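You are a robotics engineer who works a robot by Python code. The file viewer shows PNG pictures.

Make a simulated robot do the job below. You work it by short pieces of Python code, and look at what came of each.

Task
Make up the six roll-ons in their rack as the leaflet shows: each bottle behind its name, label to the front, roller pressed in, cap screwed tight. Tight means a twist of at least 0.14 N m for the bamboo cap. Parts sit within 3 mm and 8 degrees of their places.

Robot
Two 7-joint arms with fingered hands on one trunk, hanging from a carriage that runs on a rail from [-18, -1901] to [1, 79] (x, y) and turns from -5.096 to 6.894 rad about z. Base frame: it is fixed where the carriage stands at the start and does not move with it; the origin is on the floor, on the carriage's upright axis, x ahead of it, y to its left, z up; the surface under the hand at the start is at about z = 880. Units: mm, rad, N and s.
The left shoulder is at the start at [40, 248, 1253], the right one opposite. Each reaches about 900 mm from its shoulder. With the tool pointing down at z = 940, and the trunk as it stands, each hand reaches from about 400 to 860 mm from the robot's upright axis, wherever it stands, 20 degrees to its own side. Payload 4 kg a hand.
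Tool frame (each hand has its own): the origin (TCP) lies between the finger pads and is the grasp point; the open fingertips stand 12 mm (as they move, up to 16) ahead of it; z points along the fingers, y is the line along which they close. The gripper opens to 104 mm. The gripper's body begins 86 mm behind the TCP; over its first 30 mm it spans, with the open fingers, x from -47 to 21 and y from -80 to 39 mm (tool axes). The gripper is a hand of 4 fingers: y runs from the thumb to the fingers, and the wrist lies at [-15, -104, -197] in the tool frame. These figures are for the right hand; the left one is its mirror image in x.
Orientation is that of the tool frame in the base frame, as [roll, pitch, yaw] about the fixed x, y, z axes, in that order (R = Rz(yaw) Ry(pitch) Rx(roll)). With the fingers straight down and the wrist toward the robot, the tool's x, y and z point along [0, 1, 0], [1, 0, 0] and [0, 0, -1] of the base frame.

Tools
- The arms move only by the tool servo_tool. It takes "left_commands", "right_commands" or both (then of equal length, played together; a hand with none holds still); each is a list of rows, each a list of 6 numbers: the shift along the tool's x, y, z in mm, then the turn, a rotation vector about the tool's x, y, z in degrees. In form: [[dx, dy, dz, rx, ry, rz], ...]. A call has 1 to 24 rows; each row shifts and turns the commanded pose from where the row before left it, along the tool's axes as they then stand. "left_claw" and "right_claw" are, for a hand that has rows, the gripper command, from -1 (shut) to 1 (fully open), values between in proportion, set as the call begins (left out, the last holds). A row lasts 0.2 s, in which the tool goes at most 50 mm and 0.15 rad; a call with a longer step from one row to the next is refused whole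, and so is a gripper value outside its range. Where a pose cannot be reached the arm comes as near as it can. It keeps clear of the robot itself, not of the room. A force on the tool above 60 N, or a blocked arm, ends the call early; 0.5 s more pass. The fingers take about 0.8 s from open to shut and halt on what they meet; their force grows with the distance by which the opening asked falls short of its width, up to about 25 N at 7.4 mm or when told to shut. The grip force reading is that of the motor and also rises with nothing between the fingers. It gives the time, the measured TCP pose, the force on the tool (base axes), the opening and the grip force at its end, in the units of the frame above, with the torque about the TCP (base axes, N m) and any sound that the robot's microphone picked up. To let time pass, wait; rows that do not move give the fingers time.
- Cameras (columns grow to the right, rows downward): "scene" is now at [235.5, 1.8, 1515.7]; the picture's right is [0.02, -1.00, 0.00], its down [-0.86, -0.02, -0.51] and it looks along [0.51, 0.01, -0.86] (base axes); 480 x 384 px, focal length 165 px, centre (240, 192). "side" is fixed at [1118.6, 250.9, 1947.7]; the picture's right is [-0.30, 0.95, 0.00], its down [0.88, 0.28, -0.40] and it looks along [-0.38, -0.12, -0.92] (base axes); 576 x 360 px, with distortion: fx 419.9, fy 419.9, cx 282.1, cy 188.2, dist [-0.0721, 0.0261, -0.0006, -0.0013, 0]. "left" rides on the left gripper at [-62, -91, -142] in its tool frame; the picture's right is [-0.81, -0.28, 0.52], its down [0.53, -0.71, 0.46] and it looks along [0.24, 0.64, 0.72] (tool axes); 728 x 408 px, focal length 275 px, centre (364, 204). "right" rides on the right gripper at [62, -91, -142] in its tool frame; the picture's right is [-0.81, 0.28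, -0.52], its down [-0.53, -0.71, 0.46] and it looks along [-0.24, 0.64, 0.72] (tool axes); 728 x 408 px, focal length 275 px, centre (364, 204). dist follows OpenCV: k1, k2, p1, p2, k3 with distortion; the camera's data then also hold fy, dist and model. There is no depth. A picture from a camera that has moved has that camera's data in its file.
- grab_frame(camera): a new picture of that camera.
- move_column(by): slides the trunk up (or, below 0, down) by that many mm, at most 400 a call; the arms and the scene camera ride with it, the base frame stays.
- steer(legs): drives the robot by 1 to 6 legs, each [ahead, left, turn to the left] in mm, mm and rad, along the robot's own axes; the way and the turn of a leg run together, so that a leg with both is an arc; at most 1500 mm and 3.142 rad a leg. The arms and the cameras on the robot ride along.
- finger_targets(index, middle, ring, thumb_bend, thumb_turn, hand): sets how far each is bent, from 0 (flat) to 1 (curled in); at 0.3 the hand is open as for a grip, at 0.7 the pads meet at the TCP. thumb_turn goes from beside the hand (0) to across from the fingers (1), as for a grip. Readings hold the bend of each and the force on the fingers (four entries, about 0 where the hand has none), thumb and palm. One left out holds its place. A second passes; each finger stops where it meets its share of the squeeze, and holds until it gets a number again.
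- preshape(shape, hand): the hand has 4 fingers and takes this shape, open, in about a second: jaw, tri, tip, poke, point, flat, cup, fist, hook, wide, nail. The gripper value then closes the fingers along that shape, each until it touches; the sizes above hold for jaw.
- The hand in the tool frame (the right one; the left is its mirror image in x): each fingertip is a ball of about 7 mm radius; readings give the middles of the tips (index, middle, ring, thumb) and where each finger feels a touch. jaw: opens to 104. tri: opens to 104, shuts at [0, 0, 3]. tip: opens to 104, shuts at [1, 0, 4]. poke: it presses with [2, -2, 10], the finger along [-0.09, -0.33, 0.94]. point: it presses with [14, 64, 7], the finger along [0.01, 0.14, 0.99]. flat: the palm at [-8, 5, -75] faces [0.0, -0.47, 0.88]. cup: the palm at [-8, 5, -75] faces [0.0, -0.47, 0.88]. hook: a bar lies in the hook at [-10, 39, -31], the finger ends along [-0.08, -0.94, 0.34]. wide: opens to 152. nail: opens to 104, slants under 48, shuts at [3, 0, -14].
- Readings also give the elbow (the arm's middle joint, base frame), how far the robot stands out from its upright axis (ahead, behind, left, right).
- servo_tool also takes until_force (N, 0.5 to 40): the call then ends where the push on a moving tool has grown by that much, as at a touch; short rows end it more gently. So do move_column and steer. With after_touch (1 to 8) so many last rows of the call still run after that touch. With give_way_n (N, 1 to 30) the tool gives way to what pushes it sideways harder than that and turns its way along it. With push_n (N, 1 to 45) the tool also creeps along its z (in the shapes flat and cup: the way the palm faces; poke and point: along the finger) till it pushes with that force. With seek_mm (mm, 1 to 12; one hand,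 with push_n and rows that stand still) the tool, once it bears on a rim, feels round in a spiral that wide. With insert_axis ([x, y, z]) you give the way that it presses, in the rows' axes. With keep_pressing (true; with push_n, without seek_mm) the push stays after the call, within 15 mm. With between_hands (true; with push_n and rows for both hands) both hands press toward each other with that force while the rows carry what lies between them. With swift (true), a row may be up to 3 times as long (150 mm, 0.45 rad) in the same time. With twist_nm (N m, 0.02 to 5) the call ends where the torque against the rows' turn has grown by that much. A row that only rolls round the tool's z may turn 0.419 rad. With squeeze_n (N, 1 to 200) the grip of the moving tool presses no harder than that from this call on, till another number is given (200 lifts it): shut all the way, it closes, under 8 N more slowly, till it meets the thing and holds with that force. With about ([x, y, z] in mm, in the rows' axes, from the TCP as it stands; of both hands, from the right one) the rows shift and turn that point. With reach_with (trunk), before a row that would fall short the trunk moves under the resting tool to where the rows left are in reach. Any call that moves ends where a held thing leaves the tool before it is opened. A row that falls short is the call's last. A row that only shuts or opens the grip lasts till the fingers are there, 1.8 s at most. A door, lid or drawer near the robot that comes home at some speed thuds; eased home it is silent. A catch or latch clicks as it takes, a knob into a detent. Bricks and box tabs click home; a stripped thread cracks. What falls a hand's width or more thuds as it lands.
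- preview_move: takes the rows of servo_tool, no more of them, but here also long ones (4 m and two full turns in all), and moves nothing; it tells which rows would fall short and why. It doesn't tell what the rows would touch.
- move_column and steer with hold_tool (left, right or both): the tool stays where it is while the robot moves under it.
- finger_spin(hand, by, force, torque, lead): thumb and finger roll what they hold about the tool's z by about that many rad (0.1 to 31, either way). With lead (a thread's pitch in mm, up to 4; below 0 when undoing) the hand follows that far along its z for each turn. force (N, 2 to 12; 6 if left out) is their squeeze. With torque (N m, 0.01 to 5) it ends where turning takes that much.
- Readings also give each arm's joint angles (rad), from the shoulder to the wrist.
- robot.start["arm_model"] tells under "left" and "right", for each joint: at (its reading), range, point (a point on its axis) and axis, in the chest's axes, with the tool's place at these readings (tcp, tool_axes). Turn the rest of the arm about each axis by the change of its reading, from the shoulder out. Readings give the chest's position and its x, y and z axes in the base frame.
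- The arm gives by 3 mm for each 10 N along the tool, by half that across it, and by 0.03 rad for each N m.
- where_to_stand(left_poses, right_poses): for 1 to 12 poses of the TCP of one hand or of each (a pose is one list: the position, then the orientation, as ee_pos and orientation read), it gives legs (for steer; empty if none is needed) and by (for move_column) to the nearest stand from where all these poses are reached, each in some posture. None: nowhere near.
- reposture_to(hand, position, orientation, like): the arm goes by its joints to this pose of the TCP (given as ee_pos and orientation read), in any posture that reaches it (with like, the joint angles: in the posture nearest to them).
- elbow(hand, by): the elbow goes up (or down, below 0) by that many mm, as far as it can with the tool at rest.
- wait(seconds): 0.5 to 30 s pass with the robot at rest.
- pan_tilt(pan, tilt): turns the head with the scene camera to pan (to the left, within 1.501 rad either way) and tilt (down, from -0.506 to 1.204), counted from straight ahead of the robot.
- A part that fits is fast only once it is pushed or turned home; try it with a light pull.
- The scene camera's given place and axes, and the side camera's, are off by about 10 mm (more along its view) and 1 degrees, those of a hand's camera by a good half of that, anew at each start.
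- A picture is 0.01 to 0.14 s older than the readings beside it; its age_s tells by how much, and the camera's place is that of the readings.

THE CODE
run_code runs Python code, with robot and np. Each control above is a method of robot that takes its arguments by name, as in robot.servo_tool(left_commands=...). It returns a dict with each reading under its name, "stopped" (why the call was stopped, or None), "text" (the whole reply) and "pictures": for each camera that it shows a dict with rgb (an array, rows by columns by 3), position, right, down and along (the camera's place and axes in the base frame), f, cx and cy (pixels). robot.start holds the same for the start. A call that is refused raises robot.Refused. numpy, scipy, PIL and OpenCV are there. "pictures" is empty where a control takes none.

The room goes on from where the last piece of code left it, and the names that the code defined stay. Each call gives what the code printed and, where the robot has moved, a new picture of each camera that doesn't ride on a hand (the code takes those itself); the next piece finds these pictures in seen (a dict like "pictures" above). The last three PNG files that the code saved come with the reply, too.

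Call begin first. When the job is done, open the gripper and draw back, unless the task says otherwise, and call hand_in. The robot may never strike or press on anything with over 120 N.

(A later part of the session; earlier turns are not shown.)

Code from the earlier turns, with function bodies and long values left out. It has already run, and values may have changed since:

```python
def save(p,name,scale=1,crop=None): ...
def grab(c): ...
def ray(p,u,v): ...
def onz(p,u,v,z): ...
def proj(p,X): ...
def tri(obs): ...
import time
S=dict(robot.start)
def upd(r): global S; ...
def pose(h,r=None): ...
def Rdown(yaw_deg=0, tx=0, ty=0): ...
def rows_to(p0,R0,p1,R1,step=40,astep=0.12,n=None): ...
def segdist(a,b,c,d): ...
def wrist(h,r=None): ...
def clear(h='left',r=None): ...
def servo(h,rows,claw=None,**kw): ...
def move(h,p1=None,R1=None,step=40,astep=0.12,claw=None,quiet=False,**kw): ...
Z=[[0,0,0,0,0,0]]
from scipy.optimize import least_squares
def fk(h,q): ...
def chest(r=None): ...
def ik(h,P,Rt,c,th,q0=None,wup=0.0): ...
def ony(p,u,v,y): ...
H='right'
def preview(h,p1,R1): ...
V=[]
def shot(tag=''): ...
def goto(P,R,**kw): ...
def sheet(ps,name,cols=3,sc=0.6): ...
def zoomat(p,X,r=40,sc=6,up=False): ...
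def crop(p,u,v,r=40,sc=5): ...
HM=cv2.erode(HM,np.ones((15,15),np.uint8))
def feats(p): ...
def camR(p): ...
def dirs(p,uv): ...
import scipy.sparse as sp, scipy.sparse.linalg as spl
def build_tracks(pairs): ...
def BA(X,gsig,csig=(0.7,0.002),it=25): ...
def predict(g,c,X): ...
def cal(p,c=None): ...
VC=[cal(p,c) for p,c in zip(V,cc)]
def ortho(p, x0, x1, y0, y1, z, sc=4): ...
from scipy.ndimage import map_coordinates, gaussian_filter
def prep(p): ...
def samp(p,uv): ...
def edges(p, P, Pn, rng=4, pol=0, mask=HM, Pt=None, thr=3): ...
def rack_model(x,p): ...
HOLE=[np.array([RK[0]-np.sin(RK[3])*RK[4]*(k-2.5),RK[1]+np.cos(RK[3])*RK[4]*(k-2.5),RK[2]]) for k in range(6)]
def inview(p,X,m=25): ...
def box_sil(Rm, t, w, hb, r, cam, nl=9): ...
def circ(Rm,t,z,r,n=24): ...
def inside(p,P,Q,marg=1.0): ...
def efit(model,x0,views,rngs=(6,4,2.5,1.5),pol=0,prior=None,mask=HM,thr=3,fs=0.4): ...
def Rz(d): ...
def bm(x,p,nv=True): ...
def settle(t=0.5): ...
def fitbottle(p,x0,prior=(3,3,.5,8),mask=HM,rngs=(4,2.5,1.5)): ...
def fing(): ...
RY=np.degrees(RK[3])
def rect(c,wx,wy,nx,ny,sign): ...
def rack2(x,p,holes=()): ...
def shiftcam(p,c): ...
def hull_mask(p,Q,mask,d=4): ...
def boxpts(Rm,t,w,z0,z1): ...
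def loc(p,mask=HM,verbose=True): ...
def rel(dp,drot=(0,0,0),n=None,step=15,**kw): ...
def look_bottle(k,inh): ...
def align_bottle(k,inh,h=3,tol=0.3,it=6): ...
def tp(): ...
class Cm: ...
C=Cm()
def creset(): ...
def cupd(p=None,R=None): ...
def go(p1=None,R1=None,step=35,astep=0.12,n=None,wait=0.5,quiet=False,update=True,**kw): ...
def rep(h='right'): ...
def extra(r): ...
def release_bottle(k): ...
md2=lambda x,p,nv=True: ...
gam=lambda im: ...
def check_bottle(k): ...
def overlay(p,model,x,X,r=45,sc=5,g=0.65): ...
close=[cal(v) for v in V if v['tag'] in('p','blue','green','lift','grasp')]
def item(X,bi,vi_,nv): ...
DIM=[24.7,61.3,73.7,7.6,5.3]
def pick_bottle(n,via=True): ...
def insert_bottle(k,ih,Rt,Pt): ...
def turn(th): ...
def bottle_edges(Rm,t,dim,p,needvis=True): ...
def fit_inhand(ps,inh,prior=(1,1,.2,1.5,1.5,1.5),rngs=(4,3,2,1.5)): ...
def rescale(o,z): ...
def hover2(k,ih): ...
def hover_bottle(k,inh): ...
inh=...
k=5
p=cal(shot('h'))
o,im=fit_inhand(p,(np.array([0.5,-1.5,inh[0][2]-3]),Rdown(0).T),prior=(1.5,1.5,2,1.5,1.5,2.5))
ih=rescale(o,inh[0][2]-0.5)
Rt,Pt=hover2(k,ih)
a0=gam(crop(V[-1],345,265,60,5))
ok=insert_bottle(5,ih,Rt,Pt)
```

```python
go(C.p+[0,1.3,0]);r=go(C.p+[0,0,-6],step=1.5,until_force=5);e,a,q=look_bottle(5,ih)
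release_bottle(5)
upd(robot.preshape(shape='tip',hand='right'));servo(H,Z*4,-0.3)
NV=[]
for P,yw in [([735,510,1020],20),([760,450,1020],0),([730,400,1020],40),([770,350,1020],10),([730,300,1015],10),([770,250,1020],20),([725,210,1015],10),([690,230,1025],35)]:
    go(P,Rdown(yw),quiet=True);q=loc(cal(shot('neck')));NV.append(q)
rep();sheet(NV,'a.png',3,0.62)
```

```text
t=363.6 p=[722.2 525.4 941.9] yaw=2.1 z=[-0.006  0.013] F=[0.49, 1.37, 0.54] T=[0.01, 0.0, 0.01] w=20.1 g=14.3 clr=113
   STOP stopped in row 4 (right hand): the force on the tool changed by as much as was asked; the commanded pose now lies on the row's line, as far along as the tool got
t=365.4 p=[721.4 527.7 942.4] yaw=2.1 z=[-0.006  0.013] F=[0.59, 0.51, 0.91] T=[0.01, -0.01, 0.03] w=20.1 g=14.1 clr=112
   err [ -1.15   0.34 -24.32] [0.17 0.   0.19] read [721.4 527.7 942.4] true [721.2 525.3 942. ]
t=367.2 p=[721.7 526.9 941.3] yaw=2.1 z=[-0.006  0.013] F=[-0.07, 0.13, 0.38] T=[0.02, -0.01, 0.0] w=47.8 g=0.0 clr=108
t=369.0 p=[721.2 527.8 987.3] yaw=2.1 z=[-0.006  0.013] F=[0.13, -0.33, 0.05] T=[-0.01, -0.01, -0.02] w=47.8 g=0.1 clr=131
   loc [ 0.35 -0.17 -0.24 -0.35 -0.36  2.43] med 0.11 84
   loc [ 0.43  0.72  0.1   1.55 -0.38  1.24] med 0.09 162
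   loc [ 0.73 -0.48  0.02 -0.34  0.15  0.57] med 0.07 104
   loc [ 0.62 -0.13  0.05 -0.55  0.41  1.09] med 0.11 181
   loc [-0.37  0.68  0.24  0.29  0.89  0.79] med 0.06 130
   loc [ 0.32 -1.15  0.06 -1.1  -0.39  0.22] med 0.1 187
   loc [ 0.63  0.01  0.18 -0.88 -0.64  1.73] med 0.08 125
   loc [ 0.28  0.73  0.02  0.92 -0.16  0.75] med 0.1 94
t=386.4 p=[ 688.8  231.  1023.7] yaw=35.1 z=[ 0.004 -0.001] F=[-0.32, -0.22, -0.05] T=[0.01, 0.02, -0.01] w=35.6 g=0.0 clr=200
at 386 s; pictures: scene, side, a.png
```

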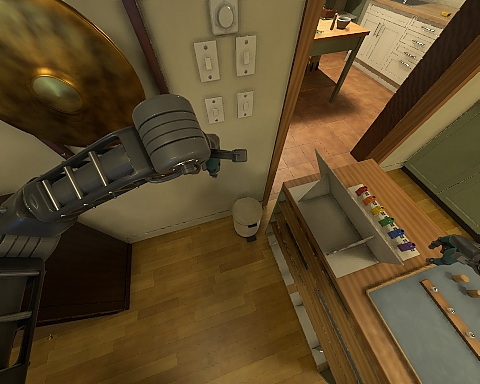

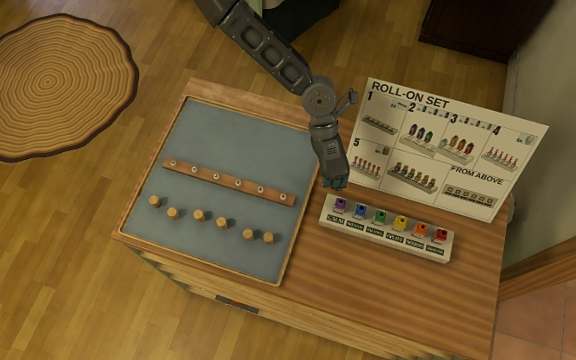

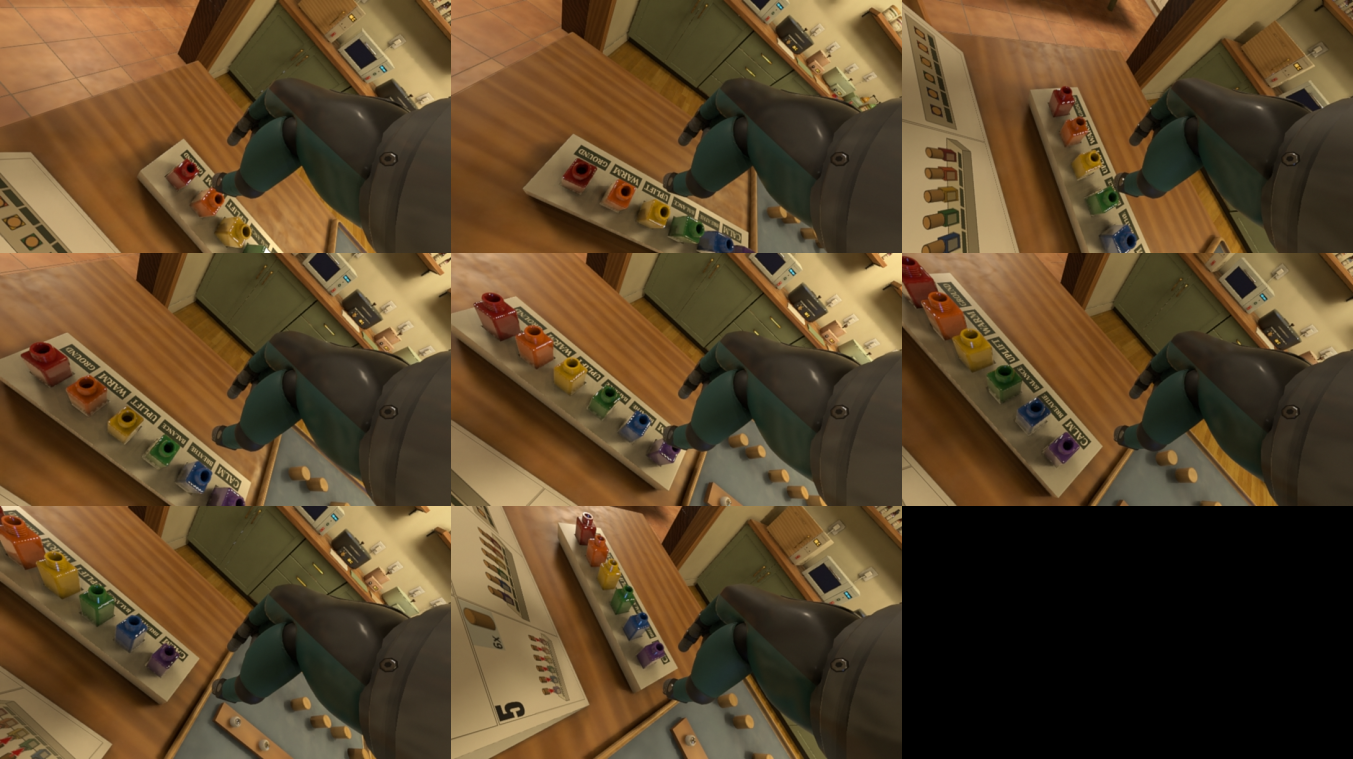

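```python
def seat_model(x,p,nv=True):
    P,N,T,v=bottle_edges(Rz(x[3]),x[:3],DIM,p,nv);return P,N,T,v&(P[:,2]>922)
NECK=[];ims=[]
for k in range(6):
    vs=[q for q in NV if inview(q,HOLE[k]+[0,0,50],15)]
    x,m,n=efit(seat_model,[*HOLE[k][:2],891,RY],vs,rngs=(3,2,1.5),prior=[2,2,2,3]);NECK.append(x[:3]+[0,0,DIM[2]]);print(k,x[:3]-HOLE[k],x[3]-RY,round(m,2),len(vs))
    vs.sort(key=lambda q:np.linalg.norm(q['position']-NECK[k]));ims.append(overlay(vs[0],seat_model,x,NECK[k]-[0,0,15],40,5))
sheet(ims,'a.png',3,1)
go([700,150,1045],Rdown(2),quiet=True);turn(0.85)
RV=[]
for P,yw in [([745,90,990],10),([735,100,945],10),([770,40,945],-10),([760,-60,945],15),([790,-130,950],-5)]:
    go(P,Rdown(yw),quiet=True);RV.append(cal(shot('roll')))
rep();sheet(RV[1:],'b.png',2,1.0)
```

```text
0 [ -0.757  -0.403 -23.61 ] -0.7098349456428478 0.28 3
1 [  0.376   0.46  -23.671] 0.21416506875427288 0.27 6
2 [  0.661  -0.376 -24.018] -0.6481860455676601 0.24 7
3 [ -0.857   0.755 -23.696] -0.025789276956637353 0.27 8
4 [ -0.102   0.548 -23.625] 0.9487089525175846 0.26 7
5 [ -0.652  -0.345 -23.777] 0.3774957262232592 0.25 6
turn None [1.2, 71.5, 0.851] [1.5, 71.7, 1327.3]
t=392.9 p=[ 698.9  155.4 1045.7] yaw=2.2 z=[ 0.002 -0.002] F=[-0.49, -0.02, 0.13] T=[0.01, 0.02, 0.02] w=35.6 g=0.1 clr=210
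t=401.0 p=[ 788.5 -130.1  950.7] yaw=-4.6 z=[0.001 0.006] F=[0.19, -0.21, -0.25] T=[0.02, 0.03, 0.01] w=35.6 g=0.0 clr=454
at 401 s; pictures: scene, side, a.png, b.png
```

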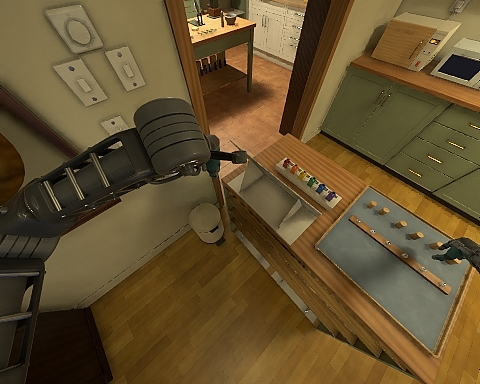

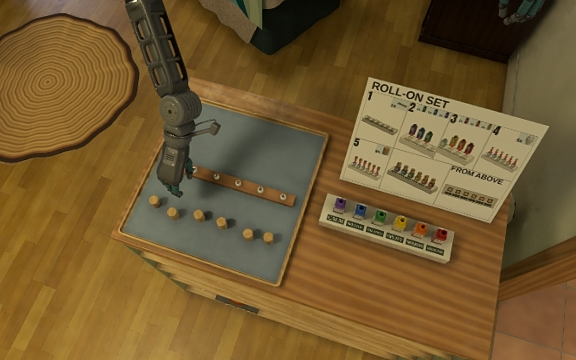

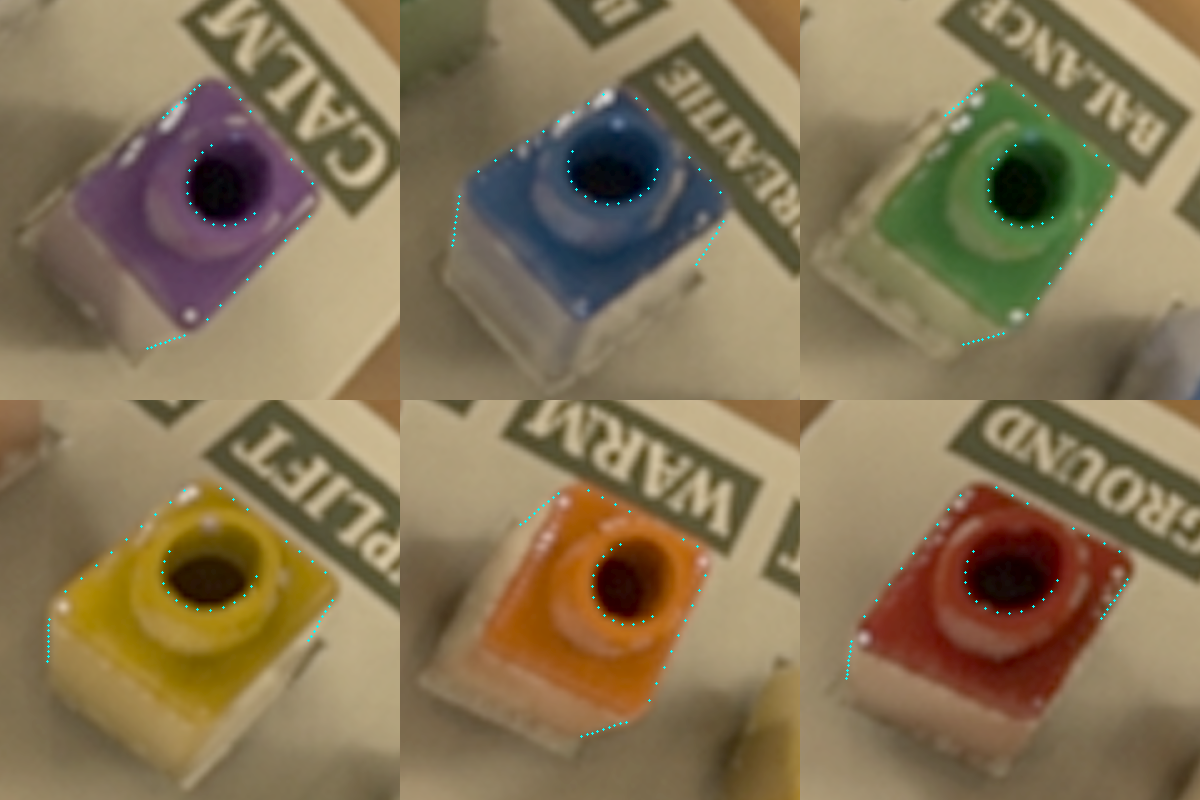

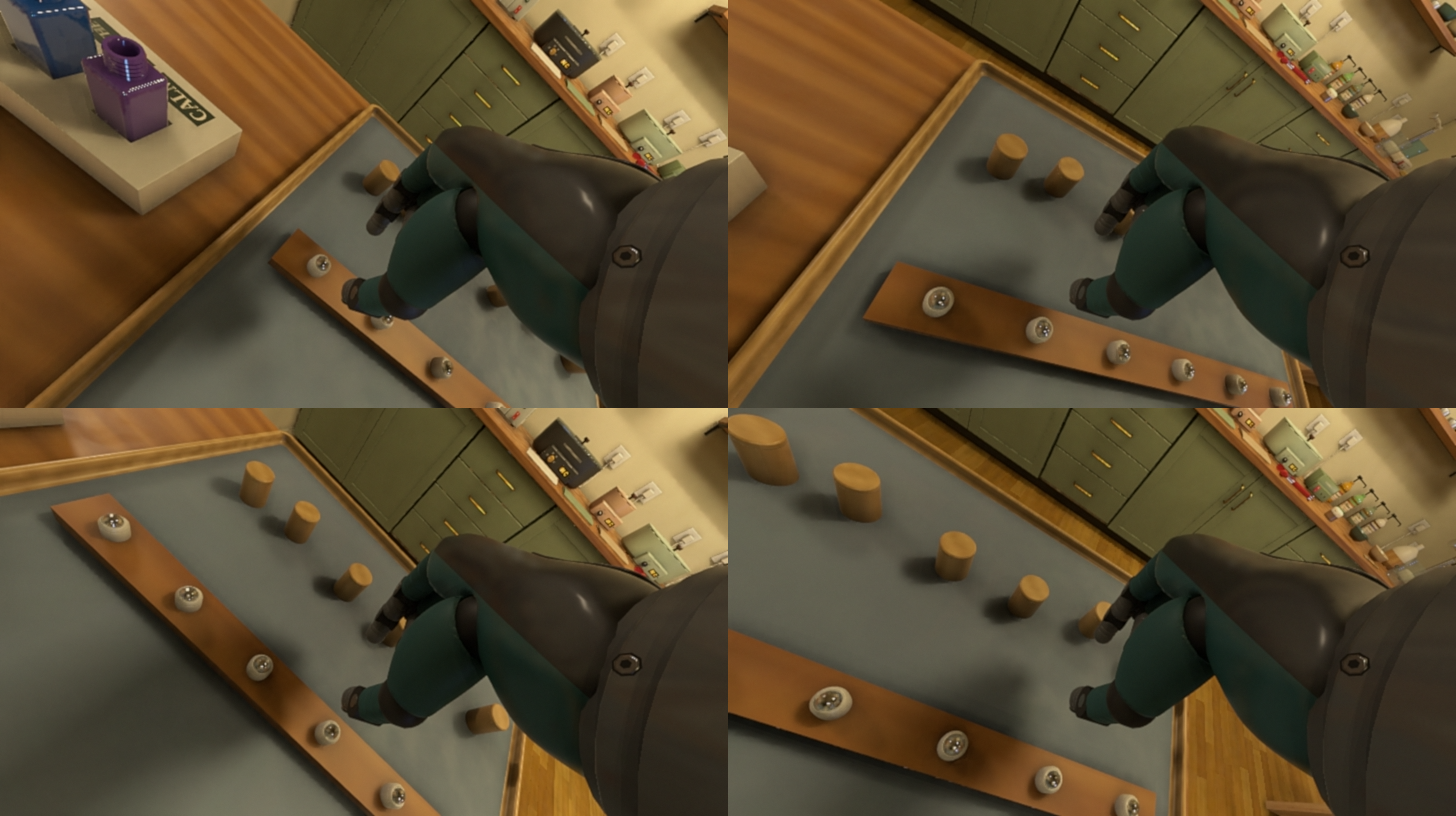

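```python
pb=cal([v for v in V if v['tag']=='p'][1])
X1,res=tri([(VC[1],288/1.5,249/1.5),(RV[1],321,265),(RV[2],210,300),(RV[3],114,114)]);print(X1,res)
X6,res=tri([(VC[1],602/1.5,509/1.5),(VC[11],110,237),(VC[12],125,379)]);print(X6,res)
Xc,res=tri([(VC[1],400/1.5,175/1.5),(RV[2],283,146),(RV[3],260,63)]);print(Xc,res)
lf=[v for v in VC if v['tag']=='leaf'][1]
sheet([gam(zoomat(pb,X1+(X6-X1)*0.4-[0,0,4],20,10,True)),gam(zoomat(pb,X1+(X6-X1)*0.6-[0,0,4],20,10,True)),gam(zoomat(RV[3],X1-[0,0,4],25,8,True)),gam(zoomat(RV[2],X1+(X6-X1)*0.6-[0,0,4],20,10,True)),gam(crop(lf,434,60,16.67,12))[:400,:400],gam(zoomat(RV[3],Xc-[0,0,12],33.34,6,True))[:400,:400]],'a.png',3,1)
```

```text
[726.147 118.15  904.094] [[0.3, -0.7], [-0.3, -1.7], [1.4, 1.0], [-1.5, 1.6]]
[ 722.41  -202.952  900.469] [[0.2, 0.4], [-0.5, 0.4], [0.3, 0.1]]
[847.603 117.683 913.985] [[0.2, -0.7], [0.3, 0.3], [-0.5, 0.8]]
at 401 s; pictures: a.png
```

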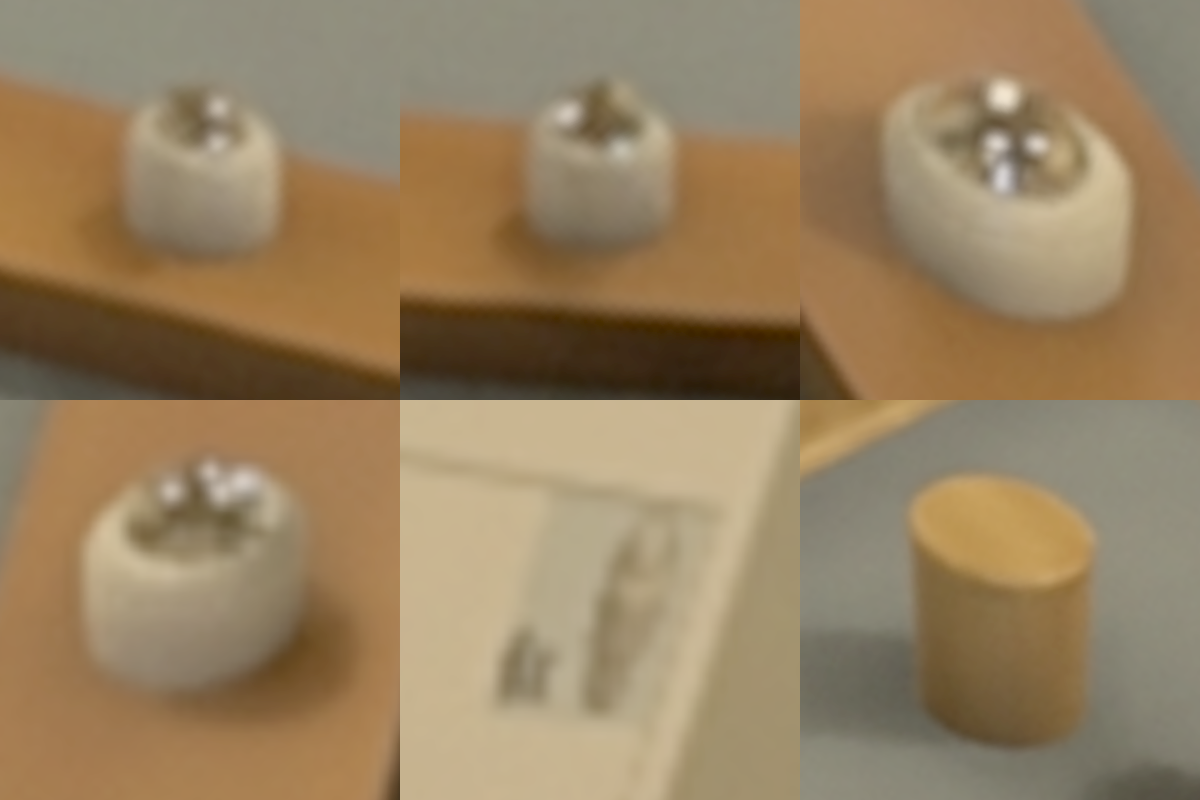

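```python
def cyl_edges(Rm,t,r,z0,z1,p,nl=5,topnear=False,n=32):
    c=Rm.T@(p['position']-t);D=np.hypot(c[0],c[1]);a0=np.arctan2(c[1],c[0]);b=np.arccos(min(r/max(D,1e-6),1))
    ang=a0+np.linspace(-1,1,n//2)*b*0.9;ang2=a0+np.pi+np.linspace(-1,1,n//2)*(np.pi-b)*0.92
    P=[];N=[];T=[]
    for an,z in ((ang,z0),(ang2,z1))+(((ang,z1),) if topnear else ()):
        d=np.c_[np.cos(an),np.sin(an),0*an];q=d*r+[0,0,z];P.append(q);N.append(q+d);T.append(q+np.c_[-d[:,1],d[:,0],0*an])
    for an in (a0+b,a0-b):
        d=np.array([np.cos(an),np.sin(an),0]);q=d*r+np.linspace(z0+.1*(z1-z0),z1-.1*(z1-z0),nl)[:,None]*[0,0,1];P.append(q);N.append(q+d);T.append(q+[0,0,1])
    f=lambda L:np.vstack(L)@Rm.T+t
    P=f(P);return P,f(N),f(T),np.ones(len(P),bool)
I3=np.eye(3)
ALLV=VC+RV
def cylm(x,p): return cyl_edges(I3,np.r_[x[:2],0],x[2],x[3],x[4],p)
ROL=[];ims=[]
for i in range(6):
    X=X1+(X6-X1)*i/5;X[2]=900
    vs=[p for p in ALLV if inview(p,X,15) and np.linalg.norm(p['position']-X)<330 and p['tag']!='leaf' and HM[int(min(407,proj(p,X)[1]+5)),int(min(727,proj(p,X)[0]+12))]>0]
    x,m,n=efit(cylm,[X[0],X[1],7,894,902],vs,rngs=(3,2,1.5,1.5));ROL.append(x);print(i,x,round(m,2),len(vs))
    vs.sort(key=lambda q:np.linalg.norm(q['position']-X));ims.append(overlay(vs[0],cylm,x,X,25,8))
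sheet(ims,'a.png',3,1)
CAP=[];ims=[]
for i,(u,v) in enumerate([(281,184),(325,206),(379,246),(424,274),(473,295),(506,327)]):
    pass
cv=VC[3]
save(cv,'b.png',1.5)
```

```text
0 [726.066 118.302   7.282 896.136 905.72 ] 0.32 10
1 [725.924  54.003   7.572 896.03  903.829] 0.33 10
2 [724.469 -10.109   7.563 898.631 900.962] 0.36 12
3 [723.808 -73.782   7.568 899.136 903.177] 0.36 9
4 [ 723.112 -137.505    7.478  898.785  906.732] 0.24 8
5 [ 722.579 -203.248    7.67   895.217  898.46 ] 0.21 4
at 401 s; pictures: a.png, b.png
```

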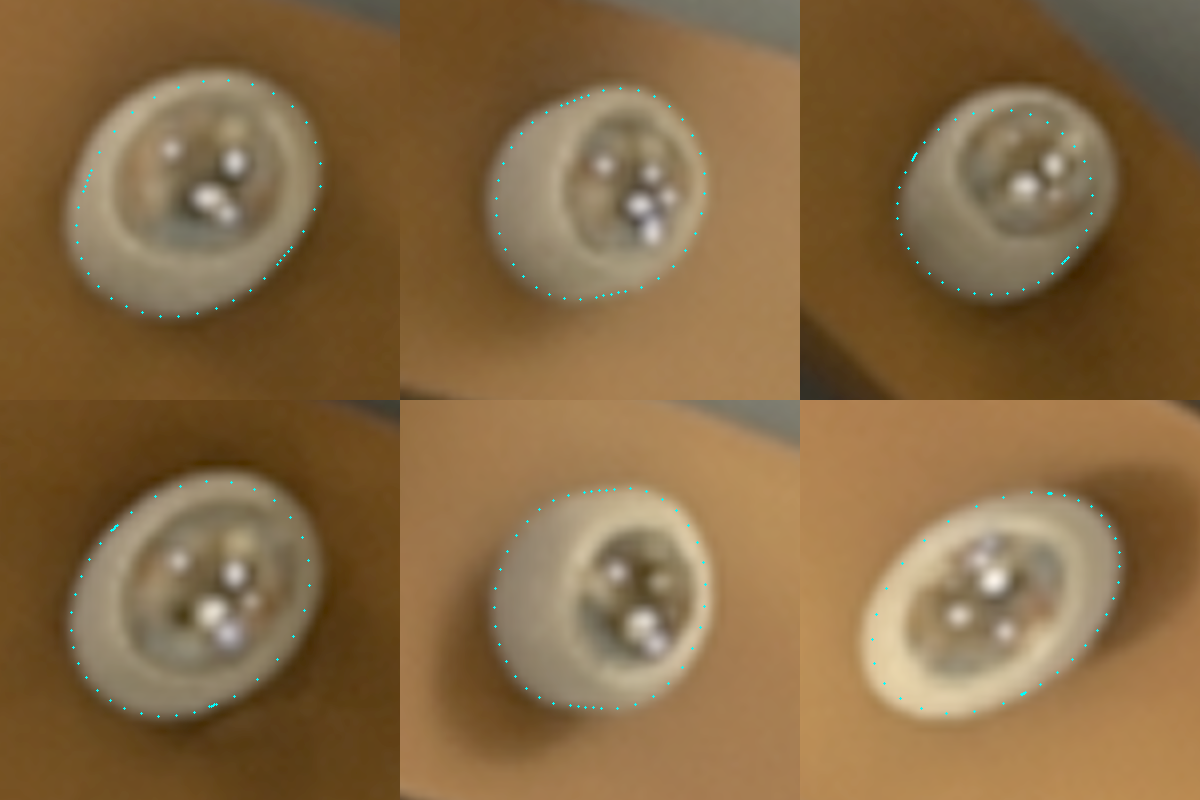

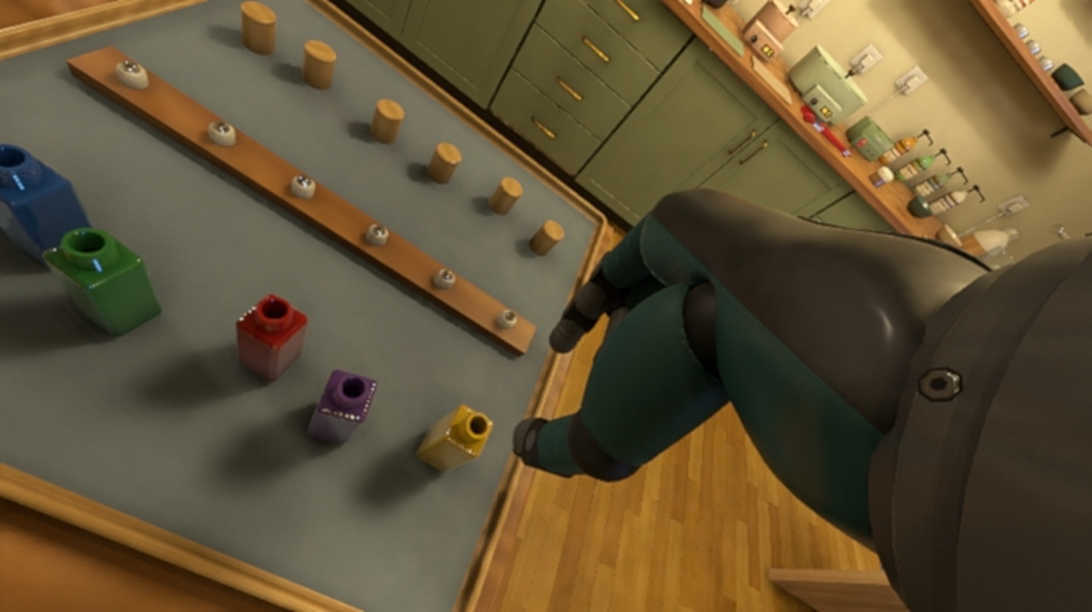

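```python
def edges(p,P,Pn,rng=4,pol=0,mask=HM,Pt=None,thr=3):
    uv=proj(p,P);n=proj(p,Pn)-uv
    if Pt is not None:
        t=proj(p,Pt)-uv;n2=np.c_[t[:,1],-t[:,0]];n=n2*np.sign((n2*n).sum(1))[:,None]
    n/=np.linalg.norm(n,axis=1,keepdims=True)+1e-9
    s=np.arange(-rng-.5,rng+.51,0.25)
    I=samp(p,uv[:,None]+n[:,None]*s[None,:,None]);D=I[:,4:]-I[:,:-4];s=s[2:-2]
    if np.ndim(pol): g=D@np.array(pol,float)
    else: g=np.linalg.norm(D,axis=2) if pol==0 else pol*D.mean(2)
    g=gaussian_filter(g,(0,1.2));k=np.clip(g.argmax(1),1,len(s)-2);i=np.arange(len(k))
    a,b,c=g[i,k-1],g[i,k],g[i,k+1];off=s[k]+0.25*np.clip(0.5*(a-c)/np.minimum(a-2*b+c,-1e-6),-1,1)
    ok=(b>thr)&(k>1)&(k<len(s)-2)&(uv[:,0]>4)&(uv[:,0]<723)&(uv[:,1]>4)&(uv[:,1]<403)&((P-p['position'])@p['along']>30)
    if mask is not None: ok&=mask[np.clip(uv[:,1].astype(int),0,407),np.clip(uv[:,0].astype(int),0,727)]>0
    return uv+n*off[:,None],n,ok
PR=(0.2,0,-1);PC=(-1,0,1)
ims=[]
for i in range(6):
    X=np.r_[ROL[i][:2],900]
    vs=[p for p in ALLV+close if inview(p,X,15) and np.linalg.norm(p['position']-X)<330 and p['tag']!='leaf' and HM[int(min(407,proj(p,X)[1]+5)),int(min(727,proj(p,X)[0]+12))]>0]
    x,m,n=efit(cylm,[X[0],X[1],7.5,896,906],vs,rngs=(3,2,1.5,1.5),pol=PR);ROL[i]=x;print(i,x,round(m,2),len(vs))
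    vs.sort(key=lambda q:np.linalg.norm(q['position']-X));ims.append(overlay(vs[0],cylm,x,X,25,6))
CAP=[]
for i,(u,v) in enumerate([(258,12),(319,50),(389,108),(447,154),(510,187),(552,231)]):
    X=onz(cv,u/1.5,v/1.5,914);X[2]=900
    vs=[p for p in ALLV+close if inview(p,X,15) and np.linalg.norm(p['position']-X)<380 and p['tag']!='leaf' and HM[int(min(407,proj(p,X)[1]+5)),int(min(727,proj(p,X)[0]+12))]>0]
    x,m,n=efit(cylm,[X[0],X[1],10,885,914],vs,rngs=(4,3,2,1.5),pol=PC);CAP.append(x);print('cap',i,x,round(m,2),len(vs))
    vs.sort(key=lambda q:np.linalg.norm(q['position']-X));ims.append(overlay(vs[0],cylm,x,X,37.5,4))
sheet(ims,'a.png',4,1)
```

```text
0 [725.755 118.237   7.523 896.993 905.964] 0.33 12
1 [725.753  53.963   7.517 895.85  904.544] 0.32 12
2 [724.464 -10.101   7.559 898.25  906.257] 0.35 14
3 [723.798 -73.792   7.521 898.362 907.099] 0.27 11
4 [ 723.051 -137.513    7.482  898.591  907.54 ] 0.21 8
5 [ 722.562 -203.153    7.654  894.689  903.33 ] 0.19 4
cap 0 [846.249 117.061  12.338 885.521 916.558] 0.23 9
cap 1 [853.663  64.747  12.436 885.684 916.521] 0.3 8
cap 2 [844.817 -11.461  12.274 885.413 916.861] 0.24 6
cap 3 [844.276 -74.527  10.    885.    914.   ] 0.94 5
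Traceback (most recent call last):
  File "code49", line 27, in <module>
    x,m,n=efit(cylm,[X[0],X[1],10,885,914],vs,rngs=(4,3,2,1.5),pol=PC);CAP.append(x);print('cap',i,x,round(m,2),len(vs))
          ~~~~^^^^^^^^^^^^^^^^^^^^^^^^^^^^^^^^^^^^^^^^^^^^^^^^^^^^^^^^
  File "code19", line 48, in efit
    s=least_squares(f,x,loss='cauchy',f_scale=max(fs,rng/5),max_nfev=15,x_scale='jac');x=s.x
  File "code19", line 47, in f
    return np.concatenate(r)
           ~~~~~~~~~~~~~~^^^
ValueError: need at least one array to concatenate
at 401 s; pictures: none, as the robot has not moved
```

```python
cap0=[onz(cv,u/1.5,v/1.5,916.5)[:2] for u,v in [(258,12),(319,50),(389,108),(447,154),(510,187),(552,231)]];print(cap0)
vw=[p for p in VC if p['tag'] in('','tray')]+RV+close
def okview(p,X):
    if not inview(p,X,20) or np.linalg.norm(p['position']-X)>450: return False
    u,v=proj(p,X);return HM[int(max(0,v-10)):int(v+10),int(max(0,u-10)):int(u+14)].min()>0
objs=[np.array(r[:2]) for r in ROL]+cap0
its=[(o,j) for o in range(12) for j,p in enumerate(vw) if okview(p,np.r_[objs[o],900])];print(len(its),len(vw))
X=np.r_[np.concatenate(objs),7.5,897,906,12,885.5,916,np.zeros(6*len(vw))]
def it2(X,o,j):
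    p=shiftcam(vw[j],X[30+6*j:36+6*j]);d=X[24:27] if o<6 else X[27:30]
    return p,cyl_edges(I3,np.r_[X[2*o:2*o+2],0],*d,p)
for p in vw: prep(p)
t=time.time()
for rng in (3.5,2,1.5):
    E=[]
    for o,j in its:
        p,(P,N,T,_)=it2(X,o,j);tt,n,ok=edges(p,P,N,rng,PR if o<6 else PC,HM,T,4);E.append((o,j,tt,n,ok))
    def f(X):
        r=[]
        for o,j,tt,n,ok in E:
            p,(P,_,_,_)=it2(X,o,j);r.append(((proj(p,P)-tt)*n).sum(1)[ok])
        return np.r_[np.concatenate(r),X[30:]/np.tile([.6,.6,.6,.0015,.0015,.003],len(vw))*0.6]
    Sp=sp.lil_matrix((sum(e[4].sum() for e in E)+6*len(vw),len(X)));r0=0
    for o,j,tt,n,ok in E:
        k=ok.sum();Sp[r0:r0+k,2*o:2*o+2]=1;Sp[r0:r0+k,(24 if o<6 else 27):(27 if o<6 else 30)]=1;Sp[r0:r0+k,30+6*j:36+6*j]=1;r0+=k
    for a in range(6*len(vw)): Sp[r0+a,30+a]=1
    s_=least_squares(f,X,loss='soft_l1',f_scale=0.4,max_nfev=8,jac_sparsity=Sp,x_scale='jac');X=s_.x;print(X[24:30],np.median(np.abs(s_.fun)),time.time()-t)
print(X[:24].reshape(-1,2));print(np.round(X[30:].reshape(-1,6)*[1,1,1,1e3,1e3,1e3],1))
ROLXY=X[:12].reshape(6,2).copy();CAPXY=X[12:24].reshape(6,2).copy();RD=X[24:27].copy();CD=X[27:30].copy()
ims=[]
for o in (0,2,5,6,8,11):
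    j=min([j for oo,j in its if oo==o],key=lambda j:np.linalg.norm(vw[j]['position'][:2]-objs[o]));p,m=it2(X,o,j)
    ims.append(overlay(p,lambda x,p:m,None,np.r_[objs[o],900],33.34,6)[:400,:400])
sheet(ims,'a.png',3,1)
```

```text
[array([846.137, 117.428]), array([853.649,  66.107]), array([845.745,  -9.494]), array([841.259, -75.057]), array([ 857.978, -142.432]), array([ 840.467, -202.895])]
156 30
[  7.585 897.909 905.746  12.19  885.578 916.945] 0.16697971387346627 6.482443809509277
[  7.585 897.944 906.075  12.238 885.688 917.109] 0.1500271925661612 13.08488154411316
[  7.581 897.887 906.143  12.24  885.722 917.138] 0.14702457607134445 18.655091285705566
[[ 725.817  118.18 ]
 [ 725.18    54.182]
 [ 724.495   -9.878]
 [ 723.868  -73.911]
 [ 723.195 -138.096]
 [ 722.565 -202.359]
 [ 845.979  116.915]
 [ 853.468   64.791]
 [ 844.702  -11.193]
 [ 844.086  -75.253]
 [ 859.295 -143.478]
 [ 843.054 -203.825]]
[[ 0.1  0.2  0.   0.2 -0.1  0.3]
 [ 0.2 -0.2  0.1 -0.2  0.   0.1]
 [ 0.2  0.1 -0.1  0.  -0.3  0.1]
 [-0.3 -0.3 -0.1 -0.2  0.5 -1. ]
 [-0.1 -0.7  0.5  0.4  0.6  0.2]
 [ 0.4  0.5 -0.6 -0.3  0.3  0.2]
 [ 0.7  0.1 -0.3 -0.2  0.5  0.2]
 [ 0.3 -0.2  0.1 -0.2  0.1  0.3]
 [-0.3  0.1  0.5  1.5 -1.6  0.3]
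 [-0.4  0.3 -0.   0.1 -2.1 -0.3]
 [-0.3 -0.1 -0.2 -0.2  0.4  1.3]
 [ 0.1 -0.3  0.3 -0.5 -0.4 -0.1]
 [ 0.   0.5  0.   0.2 -0.   1.1]
 [ 0.4  0.5  0.1  0.2 -0.3  2.8]
 [ 0.2  1.   0.1  0.1 -0.2  0.8]
 [-0.5  0.3 -0.5  1.5 -1.3 -0.1]
 [-0.6 -0.5  0.1  1.4 -0.5  0.9]
 [ 0.4  0.  -0.5  0.9 -0.4  1.1]
 [ 0.1 -0.1  0.4 -0.5 -0.  -0.3]
 [ 0.4 -0.   0.8 -0.2 -0.1 -1.2]
 [-0.4 -0.7  0.6  1.2  0.1 -0.1]
 [-0.8  0.5  1.4 -0.6  0.7 -0.3]
 [ 0.  -0.  -0.2 -0.4  1.6 -0. ]
 [ 0.1 -0.1 -0.2 -0.6  0.  -2.5]
 [-0.1  0.4  0.3  0.9 -0.5  1.1]
 [ 0.1 -0.4 -1.4  0.4  0.5 -0.4]
 [-0.7 -0.4 -0.4 -0.2  0.6 -1.8]
 [ 0.2 -0.1  0.2 -0.4 -0.4  0.6]
 [ 0.3  0.2 -1.1 -0.1  1.5  0.5]
 [-1.1 -0.6 -0.3 -0.2  0.1  0.8]]
at 401 s; pictures: a.png
```

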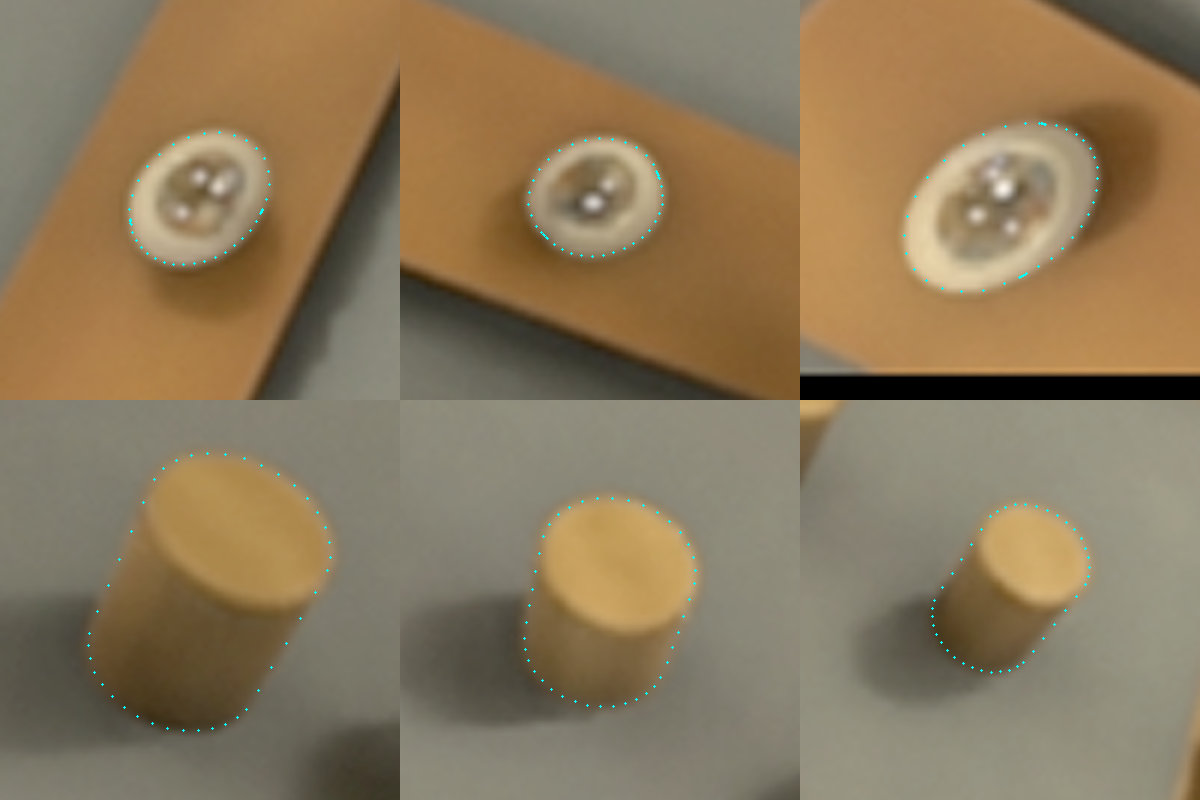

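```python
def rolm(x,p): return cyl_edges(I3,np.r_[x[:2],0],*RD,p)
def see_roller(i,mask=HM):
    p=cal(shot('r'));x,m,n=efit(rolm,ROLXY[i],[p],rngs=(4,2.5,1.5),pol=PR,prior=[3,3],mask=mask)
    p0,R0=pose(H);print('   roller-tcp',np.round(x-p0[:2],2),'cam shift',np.round(x-ROLXY[i],2),round(m,2),n)
    return p,x
i=0
go([750,60,990],Rdown(10),quiet=True);servo(H,Z*3,-0.45)
go([*ROLXY[i],945],Rdown(10),quiet=True);go([*ROLXY[i],928],quiet=True);go([*ROLXY[i],917]);fing()
p,x=see_roller(i);a0=overlay(p,rolm,x,np.r_[x,905],45,6)
r=go([*ROLXY[i],904],step=1.5,until_force=2);fing()
p=cal(shot('r'));sheet([a0,overlay(p,rolm,ROLXY[i],np.r_[x,905],45,6)],'a.png',2,1)
```

```text
t=407.9 p=[726.6 117.9 917. ] yaw=9.9 z=[0.005 0.001] F=[-0.17, 0.05, 0.05] T=[-0.01, 0.0, -0.02] w=30.3 g=0.0 clr=242
   tips [[0.7, 21.4, 3.6], [-7.9, -3.5, -47.3], [-25.0, -7.0, -55.3], [0.6, -21.6, 3.1]] ff [0.0, 0.1, 0.1, 0.0, 0.0, 0.1] {}
   roller-tcp [-2.23 -1.45] cam shift [-1.45 -1.73] 0.19 [23]
t=410.4 p=[726.8 117.  905.6] yaw=9.9 z=[0.005 0.001] F=[-0.26, 0.1, 0.44] T=[-0.01, 0.02, -0.01] w=29.2 g=4.6 clr=245
   tips [[0.6, 19.7, 3.2], [-7.9, -3.5, -47.3], [-24.6, -7.3, -56.4], [-0.1, -21.2, 2.0]] ff [1.1, 0.1, 0.2, 0.0, 1.4, 0.1] {'right_touch': [[1.1, 16.0, 7.9], None, None, [0.5, -16.0, 7.4]]}
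at 410 s; pictures: scene, side, a.png
```

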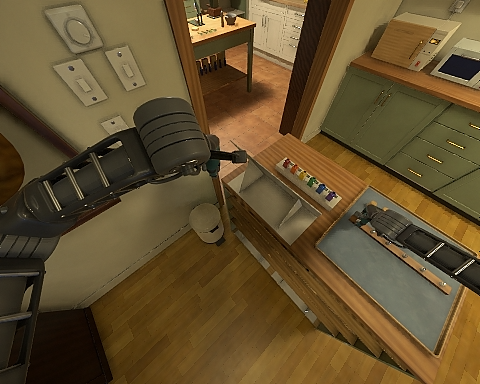

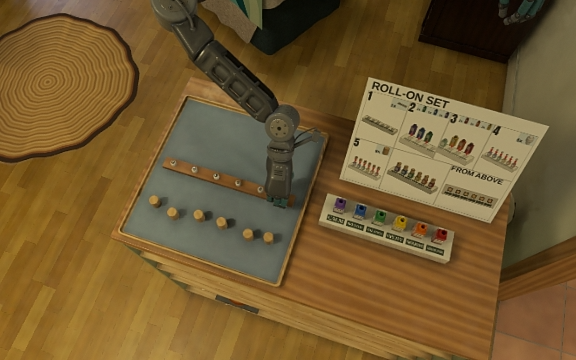

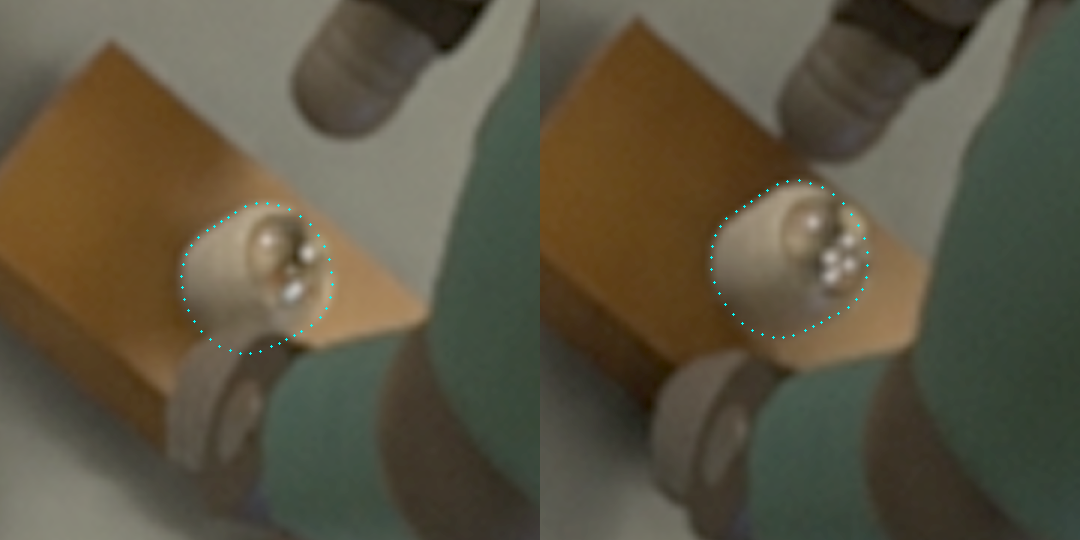

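```python
go([*ROLXY[i],912.5],quiet=True);servo(H,Z*3,-0.6);rep();fing()
r=go([*ROLXY[i],906.5],step=1,until_force=1.5);fing()
servo(H,Z*3,-1,squeeze_n=5);rep();fing()
servo(H,Z*3,-1,squeeze_n=10);rep();fing()
p=cal(shot('r'));a0=overlay(p,rolm,ROLXY[i],np.r_[ROLXY[i],905],45,6)
save(a0,'a.png')
```

```text
STOP stopped in row 1 (right hand): the held thing left the tool; the commanded pose is now the measured one
t=413.5 p=[727.9 117.1 912. ] yaw=9.9 z=[0.005 0.001] F=[0.02, 0.19, 0.0] T=[-0.01, 0.01, 0.01] w=21.7 g=0.1 clr=244
   tips [[-0.4, 18.1, 3.9], [-7.9, -3.5, -47.3], [-24.6, -7.3, -56.4], [-0.3, -19.3, 2.7]] ff [0.0, 0.1, 0.0, 0.0, 0.0, 0.1] {}
t=415.7 p=[726.5 119.1 907.6] yaw=10.0 z=[0.006 0.001] F=[-0.02, 0.16, 1.19] T=[0.01, -0.02, 0.04] w=16.7 g=0.2 clr=243
   tips [[0.2, 17.2, 5.5], [-7.9, -3.5, -47.3], [-24.6, -7.3, -56.4], [-0.5, -17.5, 2.9]] ff [1.6, 0.1, 0.0, 0.0, 0.0, 0.1] {'right_touch': [[0.0, 17.1, 11.2], None, None, None]}
t=417.2 p=[726.8 118.7 907.1] yaw=9.9 z=[0.008 0.   ] F=[1.74, 0.65, 1.69] T=[0.05, -0.09, -0.05] w=9.7 g=5.2 clr=243
   tips [[-0.8, 12.5, 5.1], [-8.1, -3.4, -55.6], [-24.9, -5.5, -62.6], [0.3, -16.9, 3.1]] ff [8.3, 0.0, 0.0, 0.1, 4.7, 0.0] {'right_touch': [[1.7, 16.0, 14.3], None, None, [-5.8, -18.4, 11.1]]}
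t=417.9 p=[726.4 118.7 907. ] yaw=9.8 z=[0.008 0.   ] F=[2.35, 0.62, 1.69] T=[0.02, -0.04, -0.06] w=9.7 g=9.6 clr=242
   tips [[0.0, 13.9, 4.5], [-8.1, -2.6, -58.2], [-24.7, -4.9, -65.3], [-0.4, -15.8, 3.1]] ff [12.3, 0.0, 0.0, 0.1, 8.9, 0.0] {'right_touch': [[3.0, 15.7, 12.9], None, None, [-6.3, -17.8, 11.2]]}
at 418 s; pictures: scene, side, a.png
```

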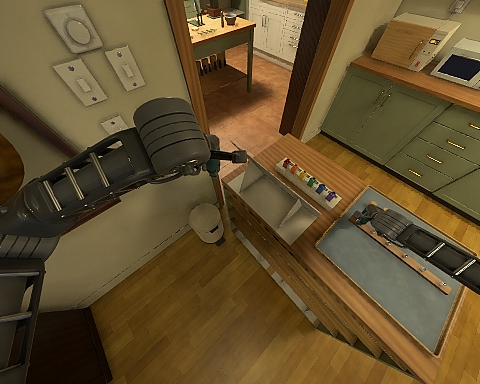

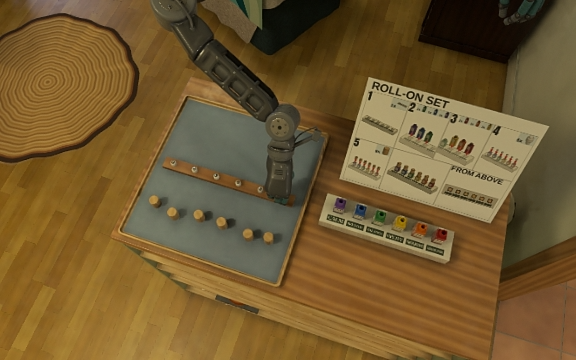

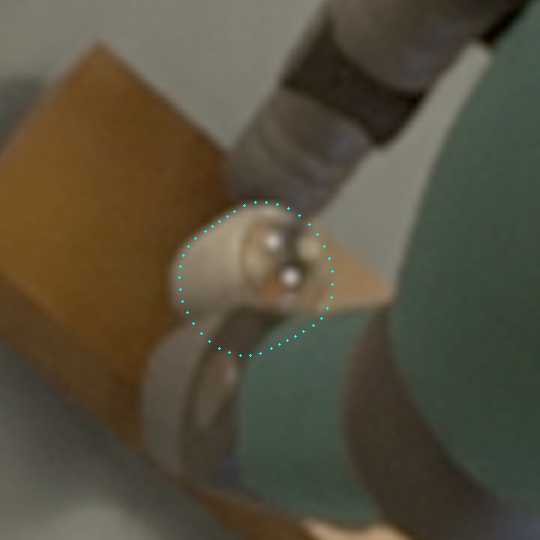

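```python
servo(H,Z*4,-0.4);rep();fing();creset()
go([*ROLXY[i],935],Rdown(0),step=10)
p,x=see_roller(i)
upd(robot.preshape(shape='nail',hand='right'));servo(H,Z*5,-0.5);rep();fing()
p=cal(shot('r'));save(gam(crop(p,355,265,70,6)),'a.png')
```

```text
t=419.5 p=[726.4 117.7 907.1] yaw=10.0 z=[0.002 0.001] F=[0.55, 0.31, 0.62] T=[0.0, -0.01, 0.01] w=30.7 g=0.0 clr=244
   tips [[-0.3, 23.2, 4.1], [-9.2, -4.3, -47.0], [-24.8, -7.1, -55.4], [-0.3, -22.4, 3.5]] ff [0.2, 0.1, 0.0, 0.0, 0.0, 0.1] {}
t=421.0 p=[725.1 120.6 935.5] yaw=0.1 z=[0.003 0.002] F=[0.14, -0.46, -0.15] T=[0.01, 0.02, -0.03] w=30.7 g=0.1 clr=224
   roller-tcp [ 0.19 -1.41] cam shift [-0.53  1.01] 0.16 [20]
t=424.6 p=[725.1 120.5 935.4] yaw=0.1 z=[0.003 0.002] F=[-0.03, 0.03, 0.01] T=[0.02, -0.01, 0.0] w=25.9 g=0.0 clr=224
   tips [[2.9, 19.6, -14.3], [-9.2, -4.3, -47.0], [-25.3, -7.7, -55.0], [2.3, -21.1, -15.1]] ff [0.1, 0.0, 0.1, 0.1, 0.0, 0.1] {}
at 425 s; pictures: scene, side, a.png
```

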